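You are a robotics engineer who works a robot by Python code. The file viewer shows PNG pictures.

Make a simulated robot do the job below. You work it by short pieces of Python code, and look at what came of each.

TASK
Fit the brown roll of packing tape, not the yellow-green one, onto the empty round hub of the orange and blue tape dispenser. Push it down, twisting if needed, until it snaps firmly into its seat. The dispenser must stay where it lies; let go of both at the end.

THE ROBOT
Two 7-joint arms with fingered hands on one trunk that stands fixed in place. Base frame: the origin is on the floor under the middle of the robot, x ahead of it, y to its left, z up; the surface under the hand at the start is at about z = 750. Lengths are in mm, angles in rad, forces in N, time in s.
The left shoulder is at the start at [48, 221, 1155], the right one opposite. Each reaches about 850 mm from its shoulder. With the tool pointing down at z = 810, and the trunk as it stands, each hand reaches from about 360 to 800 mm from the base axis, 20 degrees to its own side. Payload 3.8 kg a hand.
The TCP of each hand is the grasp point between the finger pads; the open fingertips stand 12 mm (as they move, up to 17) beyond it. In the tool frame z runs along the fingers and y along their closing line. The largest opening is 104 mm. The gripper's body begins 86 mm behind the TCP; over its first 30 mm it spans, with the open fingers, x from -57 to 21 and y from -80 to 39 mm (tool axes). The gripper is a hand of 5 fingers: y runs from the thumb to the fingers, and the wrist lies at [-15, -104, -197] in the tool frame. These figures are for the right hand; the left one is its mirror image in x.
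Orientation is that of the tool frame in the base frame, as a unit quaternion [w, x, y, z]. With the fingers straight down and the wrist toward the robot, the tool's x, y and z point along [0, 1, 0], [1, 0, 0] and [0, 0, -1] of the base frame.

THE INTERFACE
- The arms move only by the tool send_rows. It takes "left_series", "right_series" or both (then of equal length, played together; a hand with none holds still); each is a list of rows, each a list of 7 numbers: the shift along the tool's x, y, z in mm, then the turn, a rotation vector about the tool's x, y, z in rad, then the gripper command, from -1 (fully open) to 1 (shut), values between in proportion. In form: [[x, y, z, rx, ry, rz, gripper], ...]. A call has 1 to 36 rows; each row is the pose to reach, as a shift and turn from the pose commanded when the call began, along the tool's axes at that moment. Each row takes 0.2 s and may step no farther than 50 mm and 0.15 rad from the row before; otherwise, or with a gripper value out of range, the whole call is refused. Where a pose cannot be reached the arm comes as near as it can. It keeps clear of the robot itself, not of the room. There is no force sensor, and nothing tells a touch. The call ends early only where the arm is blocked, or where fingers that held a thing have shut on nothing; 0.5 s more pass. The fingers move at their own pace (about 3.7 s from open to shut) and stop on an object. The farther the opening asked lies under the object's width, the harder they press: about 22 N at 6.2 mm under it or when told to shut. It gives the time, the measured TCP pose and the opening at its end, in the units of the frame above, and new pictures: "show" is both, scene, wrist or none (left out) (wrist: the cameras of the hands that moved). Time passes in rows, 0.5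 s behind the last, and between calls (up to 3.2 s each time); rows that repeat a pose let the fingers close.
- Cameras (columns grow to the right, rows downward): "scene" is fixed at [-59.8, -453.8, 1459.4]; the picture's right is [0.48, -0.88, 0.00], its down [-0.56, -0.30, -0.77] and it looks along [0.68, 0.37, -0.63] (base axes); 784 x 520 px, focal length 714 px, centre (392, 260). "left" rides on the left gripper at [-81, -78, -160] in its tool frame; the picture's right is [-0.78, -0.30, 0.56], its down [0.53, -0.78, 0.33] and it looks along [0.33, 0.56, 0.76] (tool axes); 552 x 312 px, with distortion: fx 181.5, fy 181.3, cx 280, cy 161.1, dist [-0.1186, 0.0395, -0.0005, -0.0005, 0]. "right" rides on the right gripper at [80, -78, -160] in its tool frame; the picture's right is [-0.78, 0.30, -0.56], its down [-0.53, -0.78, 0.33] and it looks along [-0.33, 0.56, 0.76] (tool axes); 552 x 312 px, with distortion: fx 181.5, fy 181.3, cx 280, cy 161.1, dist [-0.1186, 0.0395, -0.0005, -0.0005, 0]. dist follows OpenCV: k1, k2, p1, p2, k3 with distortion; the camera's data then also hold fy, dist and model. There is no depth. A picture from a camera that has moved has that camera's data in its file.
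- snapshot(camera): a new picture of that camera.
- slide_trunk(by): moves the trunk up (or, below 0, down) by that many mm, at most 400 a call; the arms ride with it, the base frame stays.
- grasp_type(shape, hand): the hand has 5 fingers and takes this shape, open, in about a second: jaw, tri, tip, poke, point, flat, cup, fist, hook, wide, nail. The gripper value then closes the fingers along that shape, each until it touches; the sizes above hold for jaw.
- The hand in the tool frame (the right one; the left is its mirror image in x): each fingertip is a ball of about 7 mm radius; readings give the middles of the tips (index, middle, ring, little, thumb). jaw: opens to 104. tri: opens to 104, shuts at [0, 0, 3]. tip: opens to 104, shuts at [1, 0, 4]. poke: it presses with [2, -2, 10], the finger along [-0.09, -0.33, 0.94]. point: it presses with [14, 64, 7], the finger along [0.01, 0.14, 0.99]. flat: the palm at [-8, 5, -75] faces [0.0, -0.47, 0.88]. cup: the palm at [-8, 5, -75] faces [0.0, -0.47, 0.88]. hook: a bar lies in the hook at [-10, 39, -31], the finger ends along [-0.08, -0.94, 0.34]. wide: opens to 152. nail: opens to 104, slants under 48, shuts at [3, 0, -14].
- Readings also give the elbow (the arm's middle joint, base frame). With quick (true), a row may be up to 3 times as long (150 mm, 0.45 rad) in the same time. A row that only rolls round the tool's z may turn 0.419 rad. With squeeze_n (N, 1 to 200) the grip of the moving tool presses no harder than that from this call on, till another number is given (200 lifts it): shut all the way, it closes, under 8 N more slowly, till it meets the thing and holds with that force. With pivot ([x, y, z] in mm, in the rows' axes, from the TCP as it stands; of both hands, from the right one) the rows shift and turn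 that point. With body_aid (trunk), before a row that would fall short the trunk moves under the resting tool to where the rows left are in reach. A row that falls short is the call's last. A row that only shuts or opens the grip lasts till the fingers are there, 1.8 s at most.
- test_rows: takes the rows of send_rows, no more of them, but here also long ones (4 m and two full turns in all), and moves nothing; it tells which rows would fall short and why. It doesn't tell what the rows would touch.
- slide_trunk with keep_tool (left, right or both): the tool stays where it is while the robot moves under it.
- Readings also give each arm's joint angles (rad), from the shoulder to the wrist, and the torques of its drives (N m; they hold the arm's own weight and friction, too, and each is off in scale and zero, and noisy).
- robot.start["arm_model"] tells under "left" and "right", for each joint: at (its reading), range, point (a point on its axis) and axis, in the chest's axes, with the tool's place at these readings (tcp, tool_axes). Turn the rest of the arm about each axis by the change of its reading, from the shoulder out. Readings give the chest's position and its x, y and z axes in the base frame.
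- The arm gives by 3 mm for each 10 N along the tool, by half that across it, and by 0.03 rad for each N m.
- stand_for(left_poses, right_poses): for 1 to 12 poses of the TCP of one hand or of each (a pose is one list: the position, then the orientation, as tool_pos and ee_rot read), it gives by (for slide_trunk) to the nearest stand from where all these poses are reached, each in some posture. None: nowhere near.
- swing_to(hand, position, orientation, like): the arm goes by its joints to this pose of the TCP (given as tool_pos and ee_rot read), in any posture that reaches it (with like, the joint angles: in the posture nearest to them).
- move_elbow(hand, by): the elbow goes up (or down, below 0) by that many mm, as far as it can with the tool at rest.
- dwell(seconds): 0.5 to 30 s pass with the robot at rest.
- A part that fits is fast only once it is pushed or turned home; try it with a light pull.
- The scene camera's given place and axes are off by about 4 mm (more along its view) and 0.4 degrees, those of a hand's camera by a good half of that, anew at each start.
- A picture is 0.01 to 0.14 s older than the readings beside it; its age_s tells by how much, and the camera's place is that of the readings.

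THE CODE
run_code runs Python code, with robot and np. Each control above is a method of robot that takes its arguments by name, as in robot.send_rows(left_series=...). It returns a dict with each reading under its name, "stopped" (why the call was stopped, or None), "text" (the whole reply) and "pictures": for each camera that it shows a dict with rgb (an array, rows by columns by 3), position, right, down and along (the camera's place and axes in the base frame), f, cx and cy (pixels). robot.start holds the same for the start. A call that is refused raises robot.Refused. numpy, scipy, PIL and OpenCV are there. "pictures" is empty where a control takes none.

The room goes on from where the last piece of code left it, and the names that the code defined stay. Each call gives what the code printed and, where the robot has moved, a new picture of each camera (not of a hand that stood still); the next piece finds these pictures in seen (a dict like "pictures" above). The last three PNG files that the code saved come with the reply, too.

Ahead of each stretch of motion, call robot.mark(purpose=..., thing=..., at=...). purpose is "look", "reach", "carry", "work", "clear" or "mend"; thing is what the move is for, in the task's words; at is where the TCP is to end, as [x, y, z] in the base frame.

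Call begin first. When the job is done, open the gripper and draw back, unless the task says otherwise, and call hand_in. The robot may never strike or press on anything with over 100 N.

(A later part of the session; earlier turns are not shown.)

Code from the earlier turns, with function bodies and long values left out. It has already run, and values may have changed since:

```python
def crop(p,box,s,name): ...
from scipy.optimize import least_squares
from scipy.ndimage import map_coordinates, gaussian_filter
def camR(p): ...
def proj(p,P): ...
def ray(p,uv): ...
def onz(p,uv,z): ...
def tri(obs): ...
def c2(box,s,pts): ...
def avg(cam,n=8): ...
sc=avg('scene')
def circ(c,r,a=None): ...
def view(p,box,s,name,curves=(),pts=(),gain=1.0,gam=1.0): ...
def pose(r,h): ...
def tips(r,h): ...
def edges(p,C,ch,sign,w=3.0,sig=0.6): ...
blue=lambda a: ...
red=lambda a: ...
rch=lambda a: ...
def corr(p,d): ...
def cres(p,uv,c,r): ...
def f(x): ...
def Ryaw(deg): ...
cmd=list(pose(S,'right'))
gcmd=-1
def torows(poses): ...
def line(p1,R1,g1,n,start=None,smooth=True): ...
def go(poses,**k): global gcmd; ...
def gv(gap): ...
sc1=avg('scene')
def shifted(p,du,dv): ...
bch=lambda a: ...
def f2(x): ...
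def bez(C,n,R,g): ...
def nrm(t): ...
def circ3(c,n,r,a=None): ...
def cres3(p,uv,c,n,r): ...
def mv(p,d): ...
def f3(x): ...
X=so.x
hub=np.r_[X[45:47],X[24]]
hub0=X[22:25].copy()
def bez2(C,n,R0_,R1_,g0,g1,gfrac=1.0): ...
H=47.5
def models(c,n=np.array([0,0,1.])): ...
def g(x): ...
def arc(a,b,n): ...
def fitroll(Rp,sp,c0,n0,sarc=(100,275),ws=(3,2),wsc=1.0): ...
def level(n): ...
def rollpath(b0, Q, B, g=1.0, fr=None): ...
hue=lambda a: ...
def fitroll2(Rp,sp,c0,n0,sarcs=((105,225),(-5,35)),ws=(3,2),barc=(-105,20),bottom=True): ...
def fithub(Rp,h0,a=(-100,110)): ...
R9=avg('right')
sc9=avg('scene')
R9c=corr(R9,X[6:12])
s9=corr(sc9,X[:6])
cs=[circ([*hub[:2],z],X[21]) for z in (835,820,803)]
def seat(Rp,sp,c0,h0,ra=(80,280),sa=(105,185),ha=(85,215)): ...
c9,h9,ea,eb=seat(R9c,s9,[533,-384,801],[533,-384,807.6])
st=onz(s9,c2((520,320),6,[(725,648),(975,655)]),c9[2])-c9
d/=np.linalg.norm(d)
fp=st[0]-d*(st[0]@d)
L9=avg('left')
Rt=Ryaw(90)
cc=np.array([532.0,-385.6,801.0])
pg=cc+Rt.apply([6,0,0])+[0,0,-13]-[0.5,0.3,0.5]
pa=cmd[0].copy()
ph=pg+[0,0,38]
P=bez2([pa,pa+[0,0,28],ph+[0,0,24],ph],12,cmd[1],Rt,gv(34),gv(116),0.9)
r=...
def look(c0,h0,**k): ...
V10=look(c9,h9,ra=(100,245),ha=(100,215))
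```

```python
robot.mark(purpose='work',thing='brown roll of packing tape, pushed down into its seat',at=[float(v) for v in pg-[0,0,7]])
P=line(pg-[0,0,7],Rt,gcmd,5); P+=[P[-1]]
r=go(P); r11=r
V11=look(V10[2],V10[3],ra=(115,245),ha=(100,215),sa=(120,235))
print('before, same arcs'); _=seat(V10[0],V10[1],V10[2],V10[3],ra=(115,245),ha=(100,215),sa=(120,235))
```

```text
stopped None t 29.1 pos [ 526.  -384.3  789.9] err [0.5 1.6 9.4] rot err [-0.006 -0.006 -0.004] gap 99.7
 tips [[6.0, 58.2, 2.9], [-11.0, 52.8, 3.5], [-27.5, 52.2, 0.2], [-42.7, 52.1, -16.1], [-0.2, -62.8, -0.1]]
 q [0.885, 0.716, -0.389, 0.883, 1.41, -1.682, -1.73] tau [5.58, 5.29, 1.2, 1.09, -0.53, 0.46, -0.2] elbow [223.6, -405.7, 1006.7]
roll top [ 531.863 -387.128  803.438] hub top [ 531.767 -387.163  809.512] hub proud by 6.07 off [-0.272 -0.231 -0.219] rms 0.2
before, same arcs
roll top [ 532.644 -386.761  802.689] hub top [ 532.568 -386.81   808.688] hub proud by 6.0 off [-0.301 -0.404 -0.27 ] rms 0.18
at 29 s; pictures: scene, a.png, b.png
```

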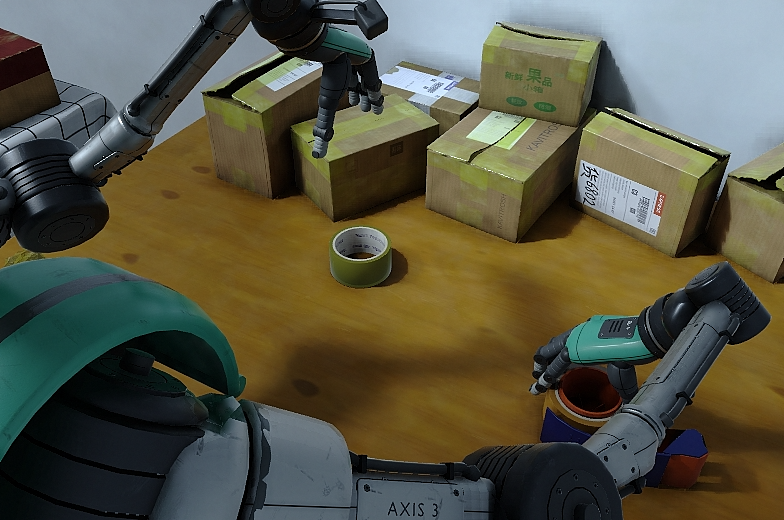

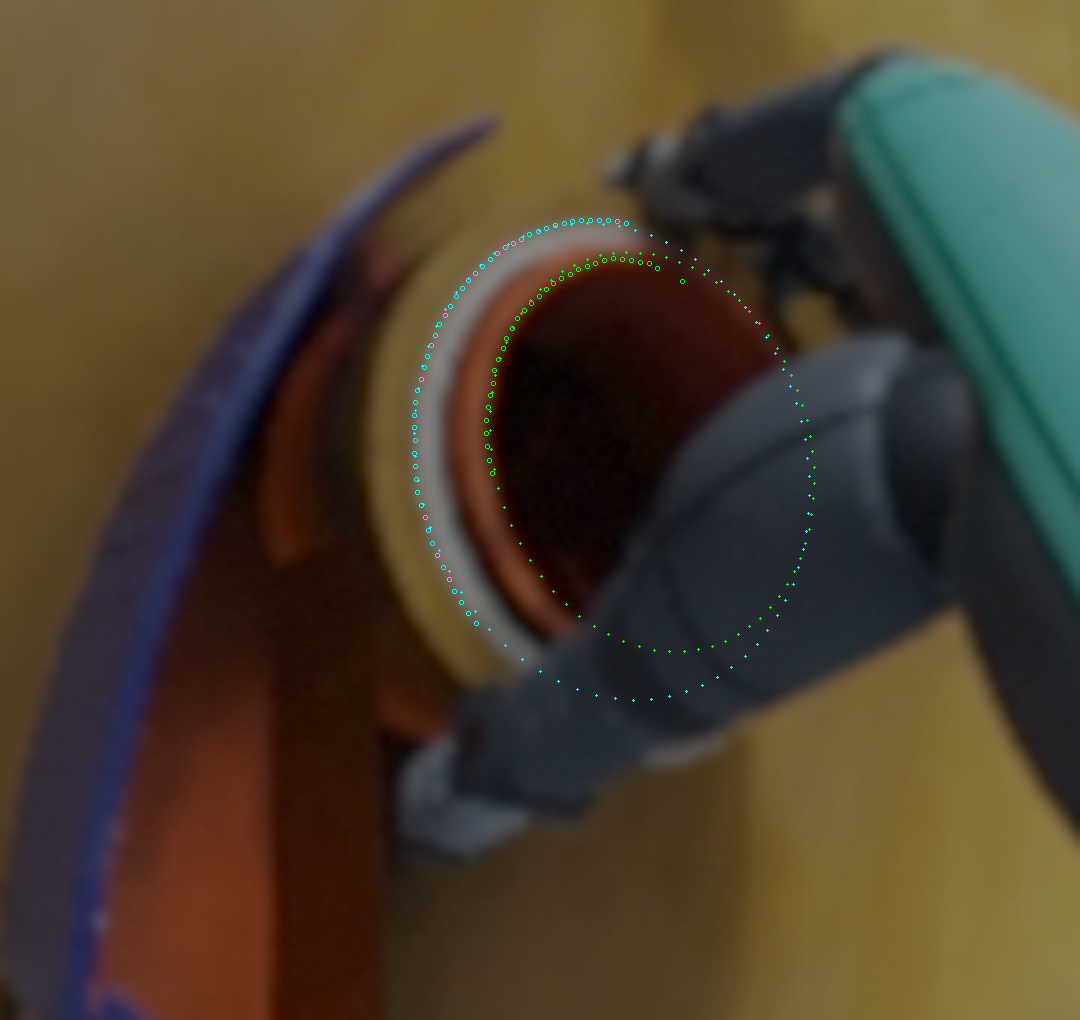

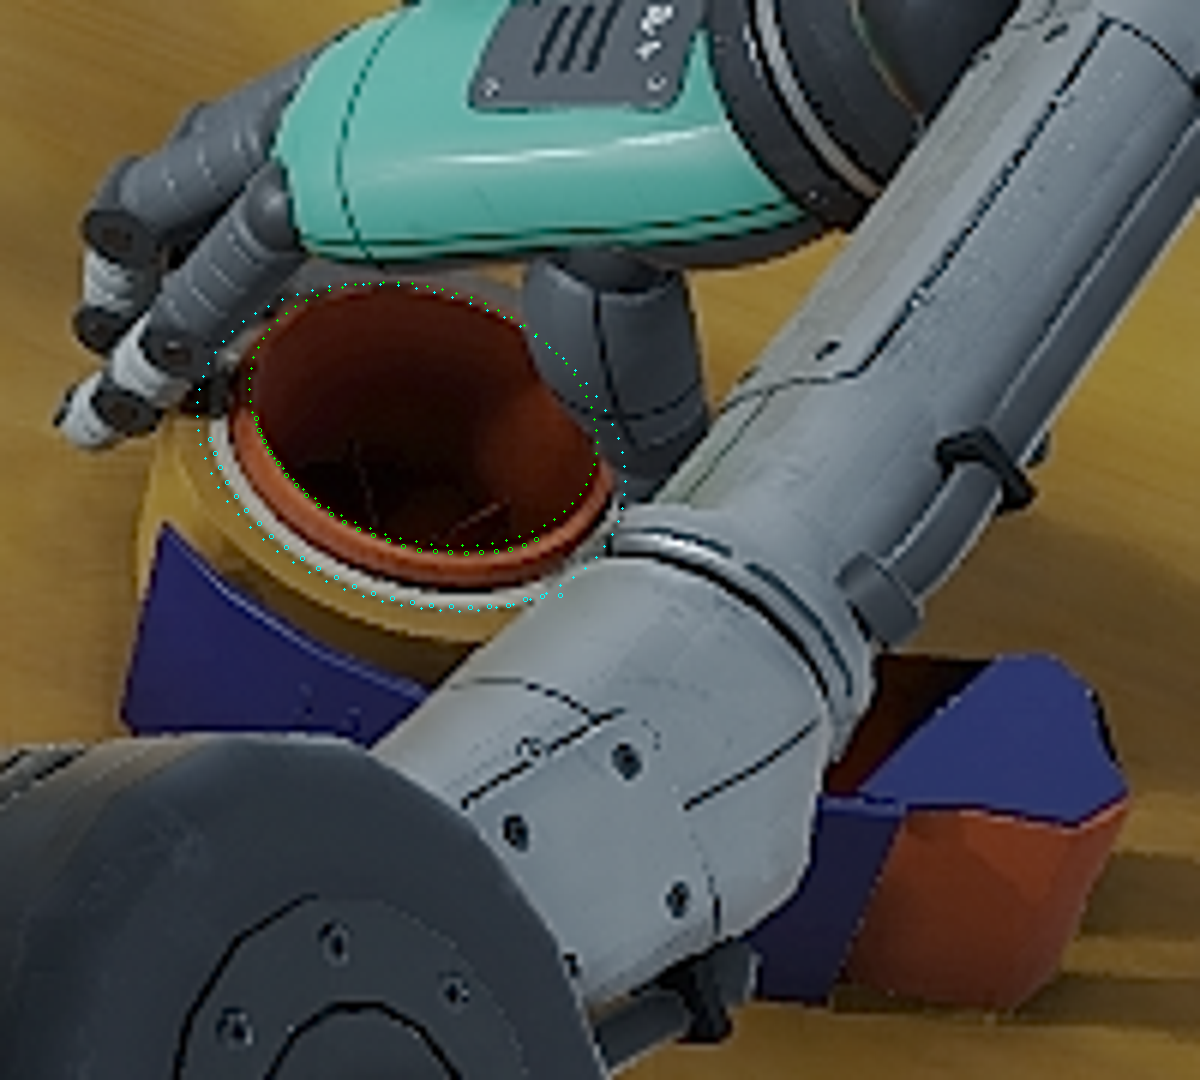

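```python
robot.mark(purpose='work',thing='brown roll of packing tape, light pull to check its seat',at=[float(v) for v in pg+[0,0,6.5]])
r=go(line(pg+[0,0,6.5],Rt,gcmd,5)); r12=r
V12=look(V11[2]+[0,0,2],V11[3]+[0,0,2],ra=(115,245),ha=(100,215),sa=(120,235))
def shift(a,b,box):
    x0,y0,x1,y1=box
    A=a['rgb'][y0:y1,x0:x1].astype(float)
    yy,xx=np.mgrid[y0:y1,x0:x1]
    def g(d): return np.concatenate([(map_coordinates(b['rgb'][...,k].astype(float),[yy+d[1],xx+d[0]],order=1)*d[2]-A[...,k]).ravel() for k in range(3)])
    return least_squares(g,[0.1,-0.6,1],diff_step=None).x[:2].round(2)
for nm,bx in (('guard end',(540,402,556,416)),('cutter',(682,424,712,462)),('hub lip',(580,406,606,414)),('core',(572,414,600,424))):
    print(nm,shift(V11[1],V12[1],bx))
```

```text
stopped None t 30.6 pos [ 526.8 -385.5  795. ] err [1.3 0.4 1. ] rot err [-0.004  0.    -0.004] gap 101.0
 tips [[6.0, 58.2, 2.9], [-10.7, 54.0, 4.4], [-27.5, 52.2, 0.2], [-43.1, 51.1, -16.6], [-0.1, -60.3, -0.2]]
 q [0.883, 0.724, -0.382, 0.902, 1.415, -1.696, -1.714] tau [11.49, 7.63, 6.43, 3.85, 1.01, -0.24, 0.05] elbow [223.8, -405.1, 1010.7]
roll top [ 532.818 -386.295  806.183] hub top [ 532.721 -386.329  812.283] hub proud by 6.1 off [-1.186 -0.033 -0.456] rms 0.23
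guard end [-1.02 -2.39]
cutter [-1.38 -0.93]
hub lip [-0.76 -1.81]
core [-0.87 -1.92]
at 31 s; pictures: scene, right, a.png, b.png
```

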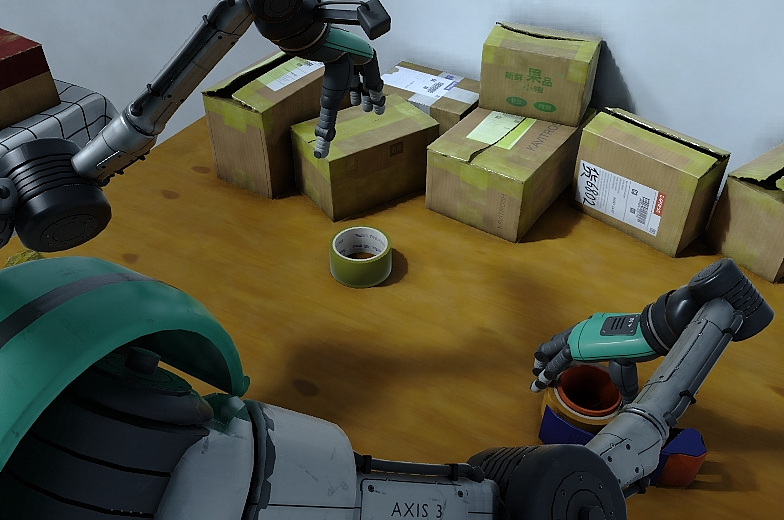

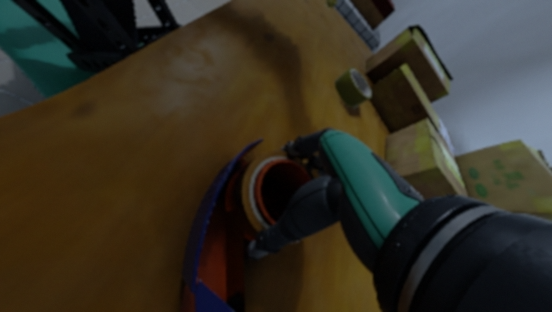

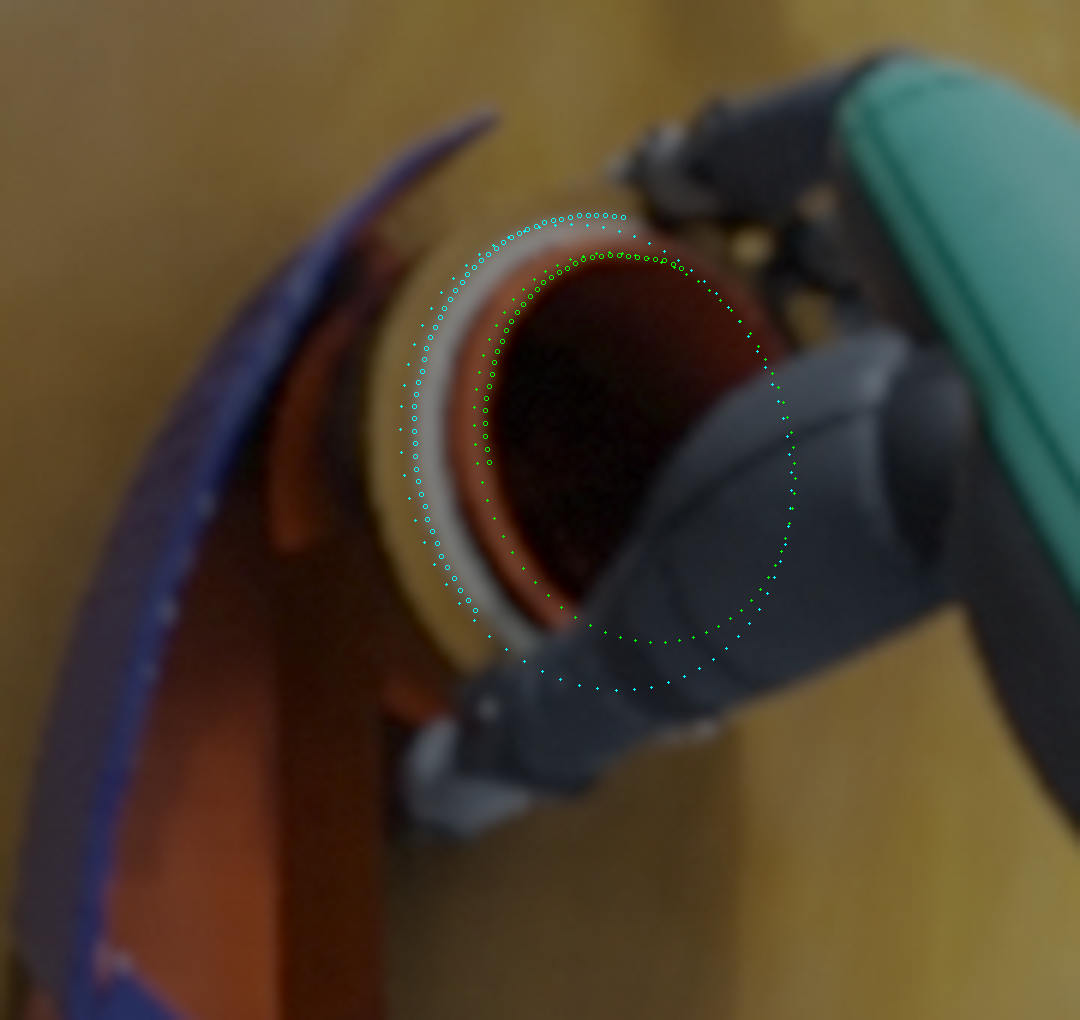

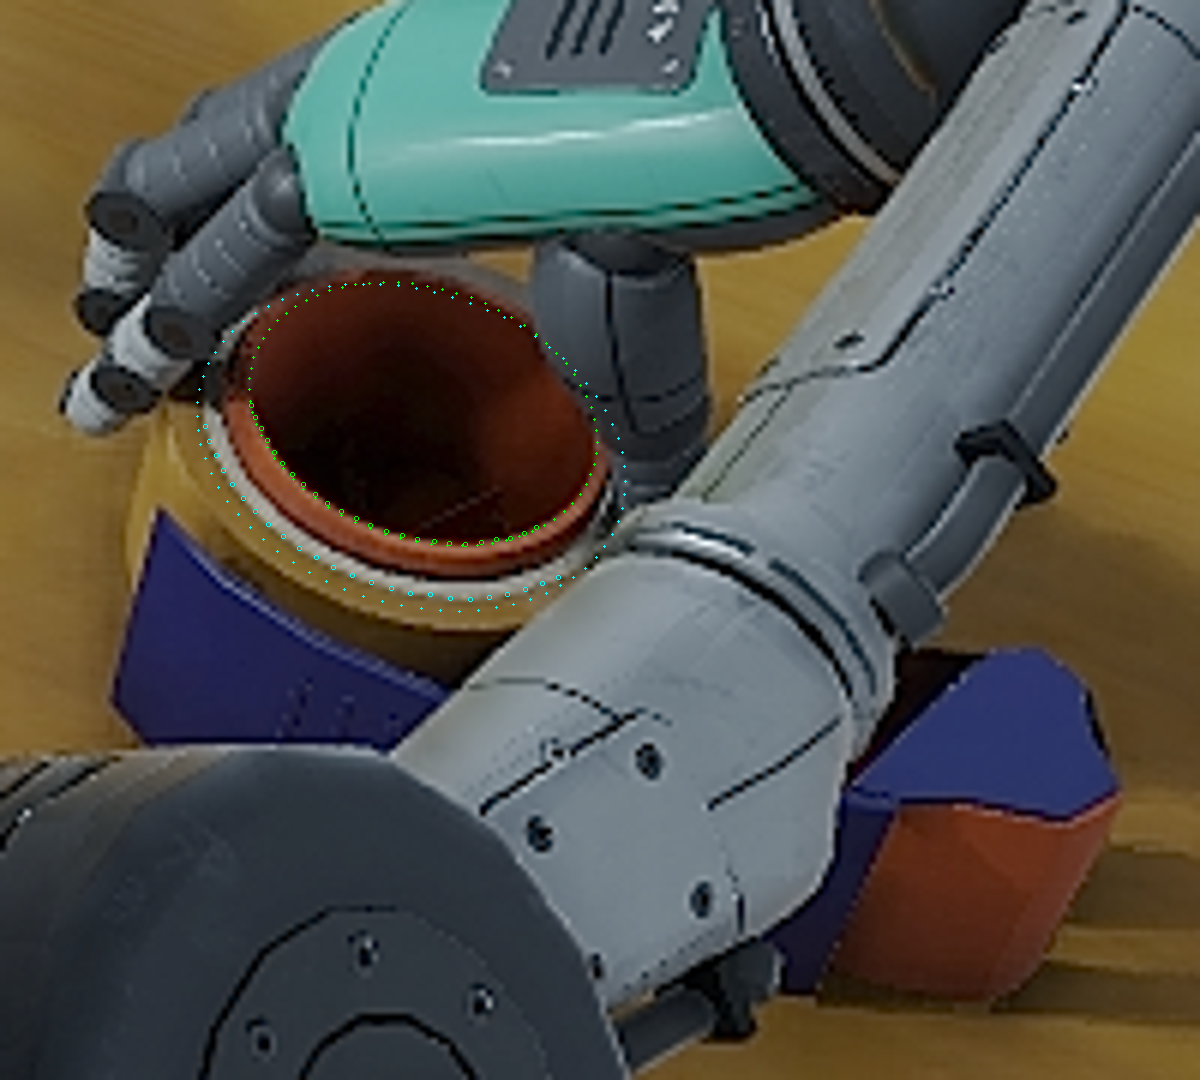

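```python
pe=pg+[0,6.5,1.0]
robot.mark(purpose='carry',thing='tape dispenser with the brown roll, set down where it lay',at=[float(v) for v in pe])
pa=cmd[0].copy()
r=go(bez([pa,pa+[0,5,0],pe+[0,0,5],pe],5,Rt,gcmd))
pf=np.array([470,-300,950.])
robot.mark(purpose='clear',thing='brown roll of packing tape and tape dispenser',at=[float(v) for v in pf])
r=go([(pe,Rt,gv(118))])
if r['right_finger_gap']>111:
    r=go(bez2([pe,pe+[0,0,110],pf+[15,-22,-25],pf],11,Rt,Ryaw(72),gcmd,gcmd))
sf=corr(avg('scene'),X[:6]); Rf=corr(avg('right'),X[6:12])
view(sf,(520,330,720,500),6,'a.png',[circ(hub0,X[25])],gam=0.7)
for nm,bx in (('guard end',(532,412,546,446)),('cutter',(680,422,706,458)),('green roll',(330,262,392,290))):
    print(nm,shift(sc if nm=='green roll' else sc1,sf,bx))
```

```text
stopped None t 32.2 pos [ 526.8 -381.3  791.8] err [ 1.3 -1.9  3.3] rot err [-0.01  -0.002 -0.006] gap 100.5
 tips [[5.4, 55.5, 3.7], [-11.2, 52.1, 3.9], [-27.5, 52.2, 0.2], [-43.1, 51.1, -16.6], [-1.0, -59.2, 2.0]]
 q [0.873, 0.717, -0.384, 0.918, 1.41, -1.684, -1.702] tau [9.28, 5.64, 4.51, 3.35, 0.6, 0.18, -0.06] elbow [227.3, -405.5, 1005.9]
stopped None t 33.7 pos [ 525.7 -379.7  788.8] err [ 0.2 -0.3  0.3] rot err [ 0.     0.002 -0.002] gap 117.9
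 tips [[6.4, 66.5, -2.8], [-10.9, 66.0, 0.7], [-28.9, 66.4, -3.7], [-42.9, 61.1, -22.2], [-0.1, -66.4, -1.6]]
 q [0.876, 0.714, -0.384, 0.904, 1.412, -1.686, -1.71] tau [10.38, 7.67, 5.9, 3.85, 0.79, -0.22, 0.03] elbow [223.4, -403.7, 1003.3]
stopped None t 36.2 pos [ 470.7 -298.9  949.4] err [ 0.7  1.1 -0.6] rot err [-0.006 -0.001 -0.001] gap 119.7
 tips [[5.9, 64.8, -0.6], [-10.9, 66.0, 0.7], [-28.9, 66.4, -3.7], [-44.1, 62.5, -23.6], [-0.2, -66.8, -3.4]]
 q [0.621, 0.946, -0.147, 1.756, 1.576, -1.637, -0.848] tau [7.92, 8.95, 8.04, 2.15, 0.61, 0.49, 0.07] elbow [158.0, -452.2, 1016.8]
guard end [ 0.76 -0.44]
cutter [ 0.93 -0.66]
green roll [-0.  0.]
at 36 s; pictures: scene, right, a.png
```

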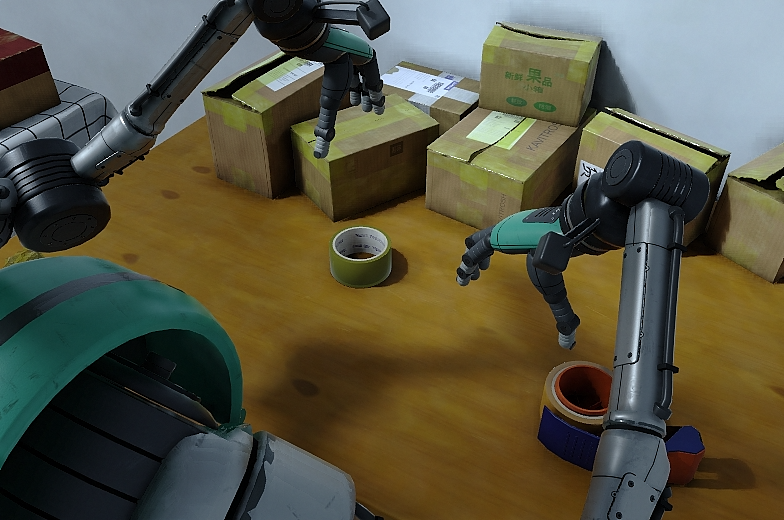

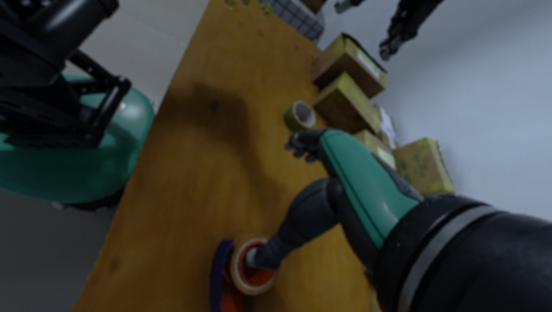

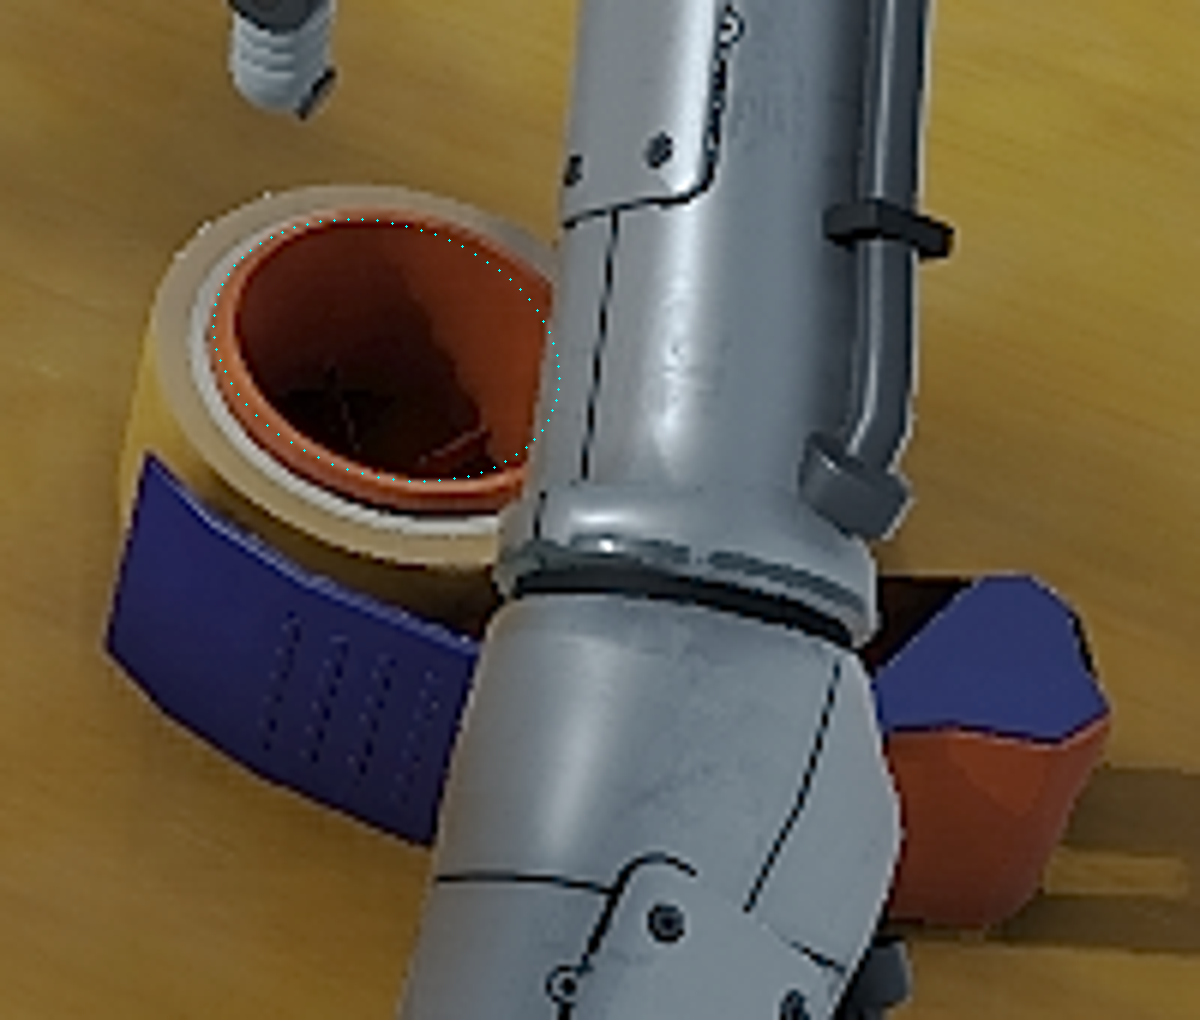

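Request:
hand_in()

```text
Handed in.
```

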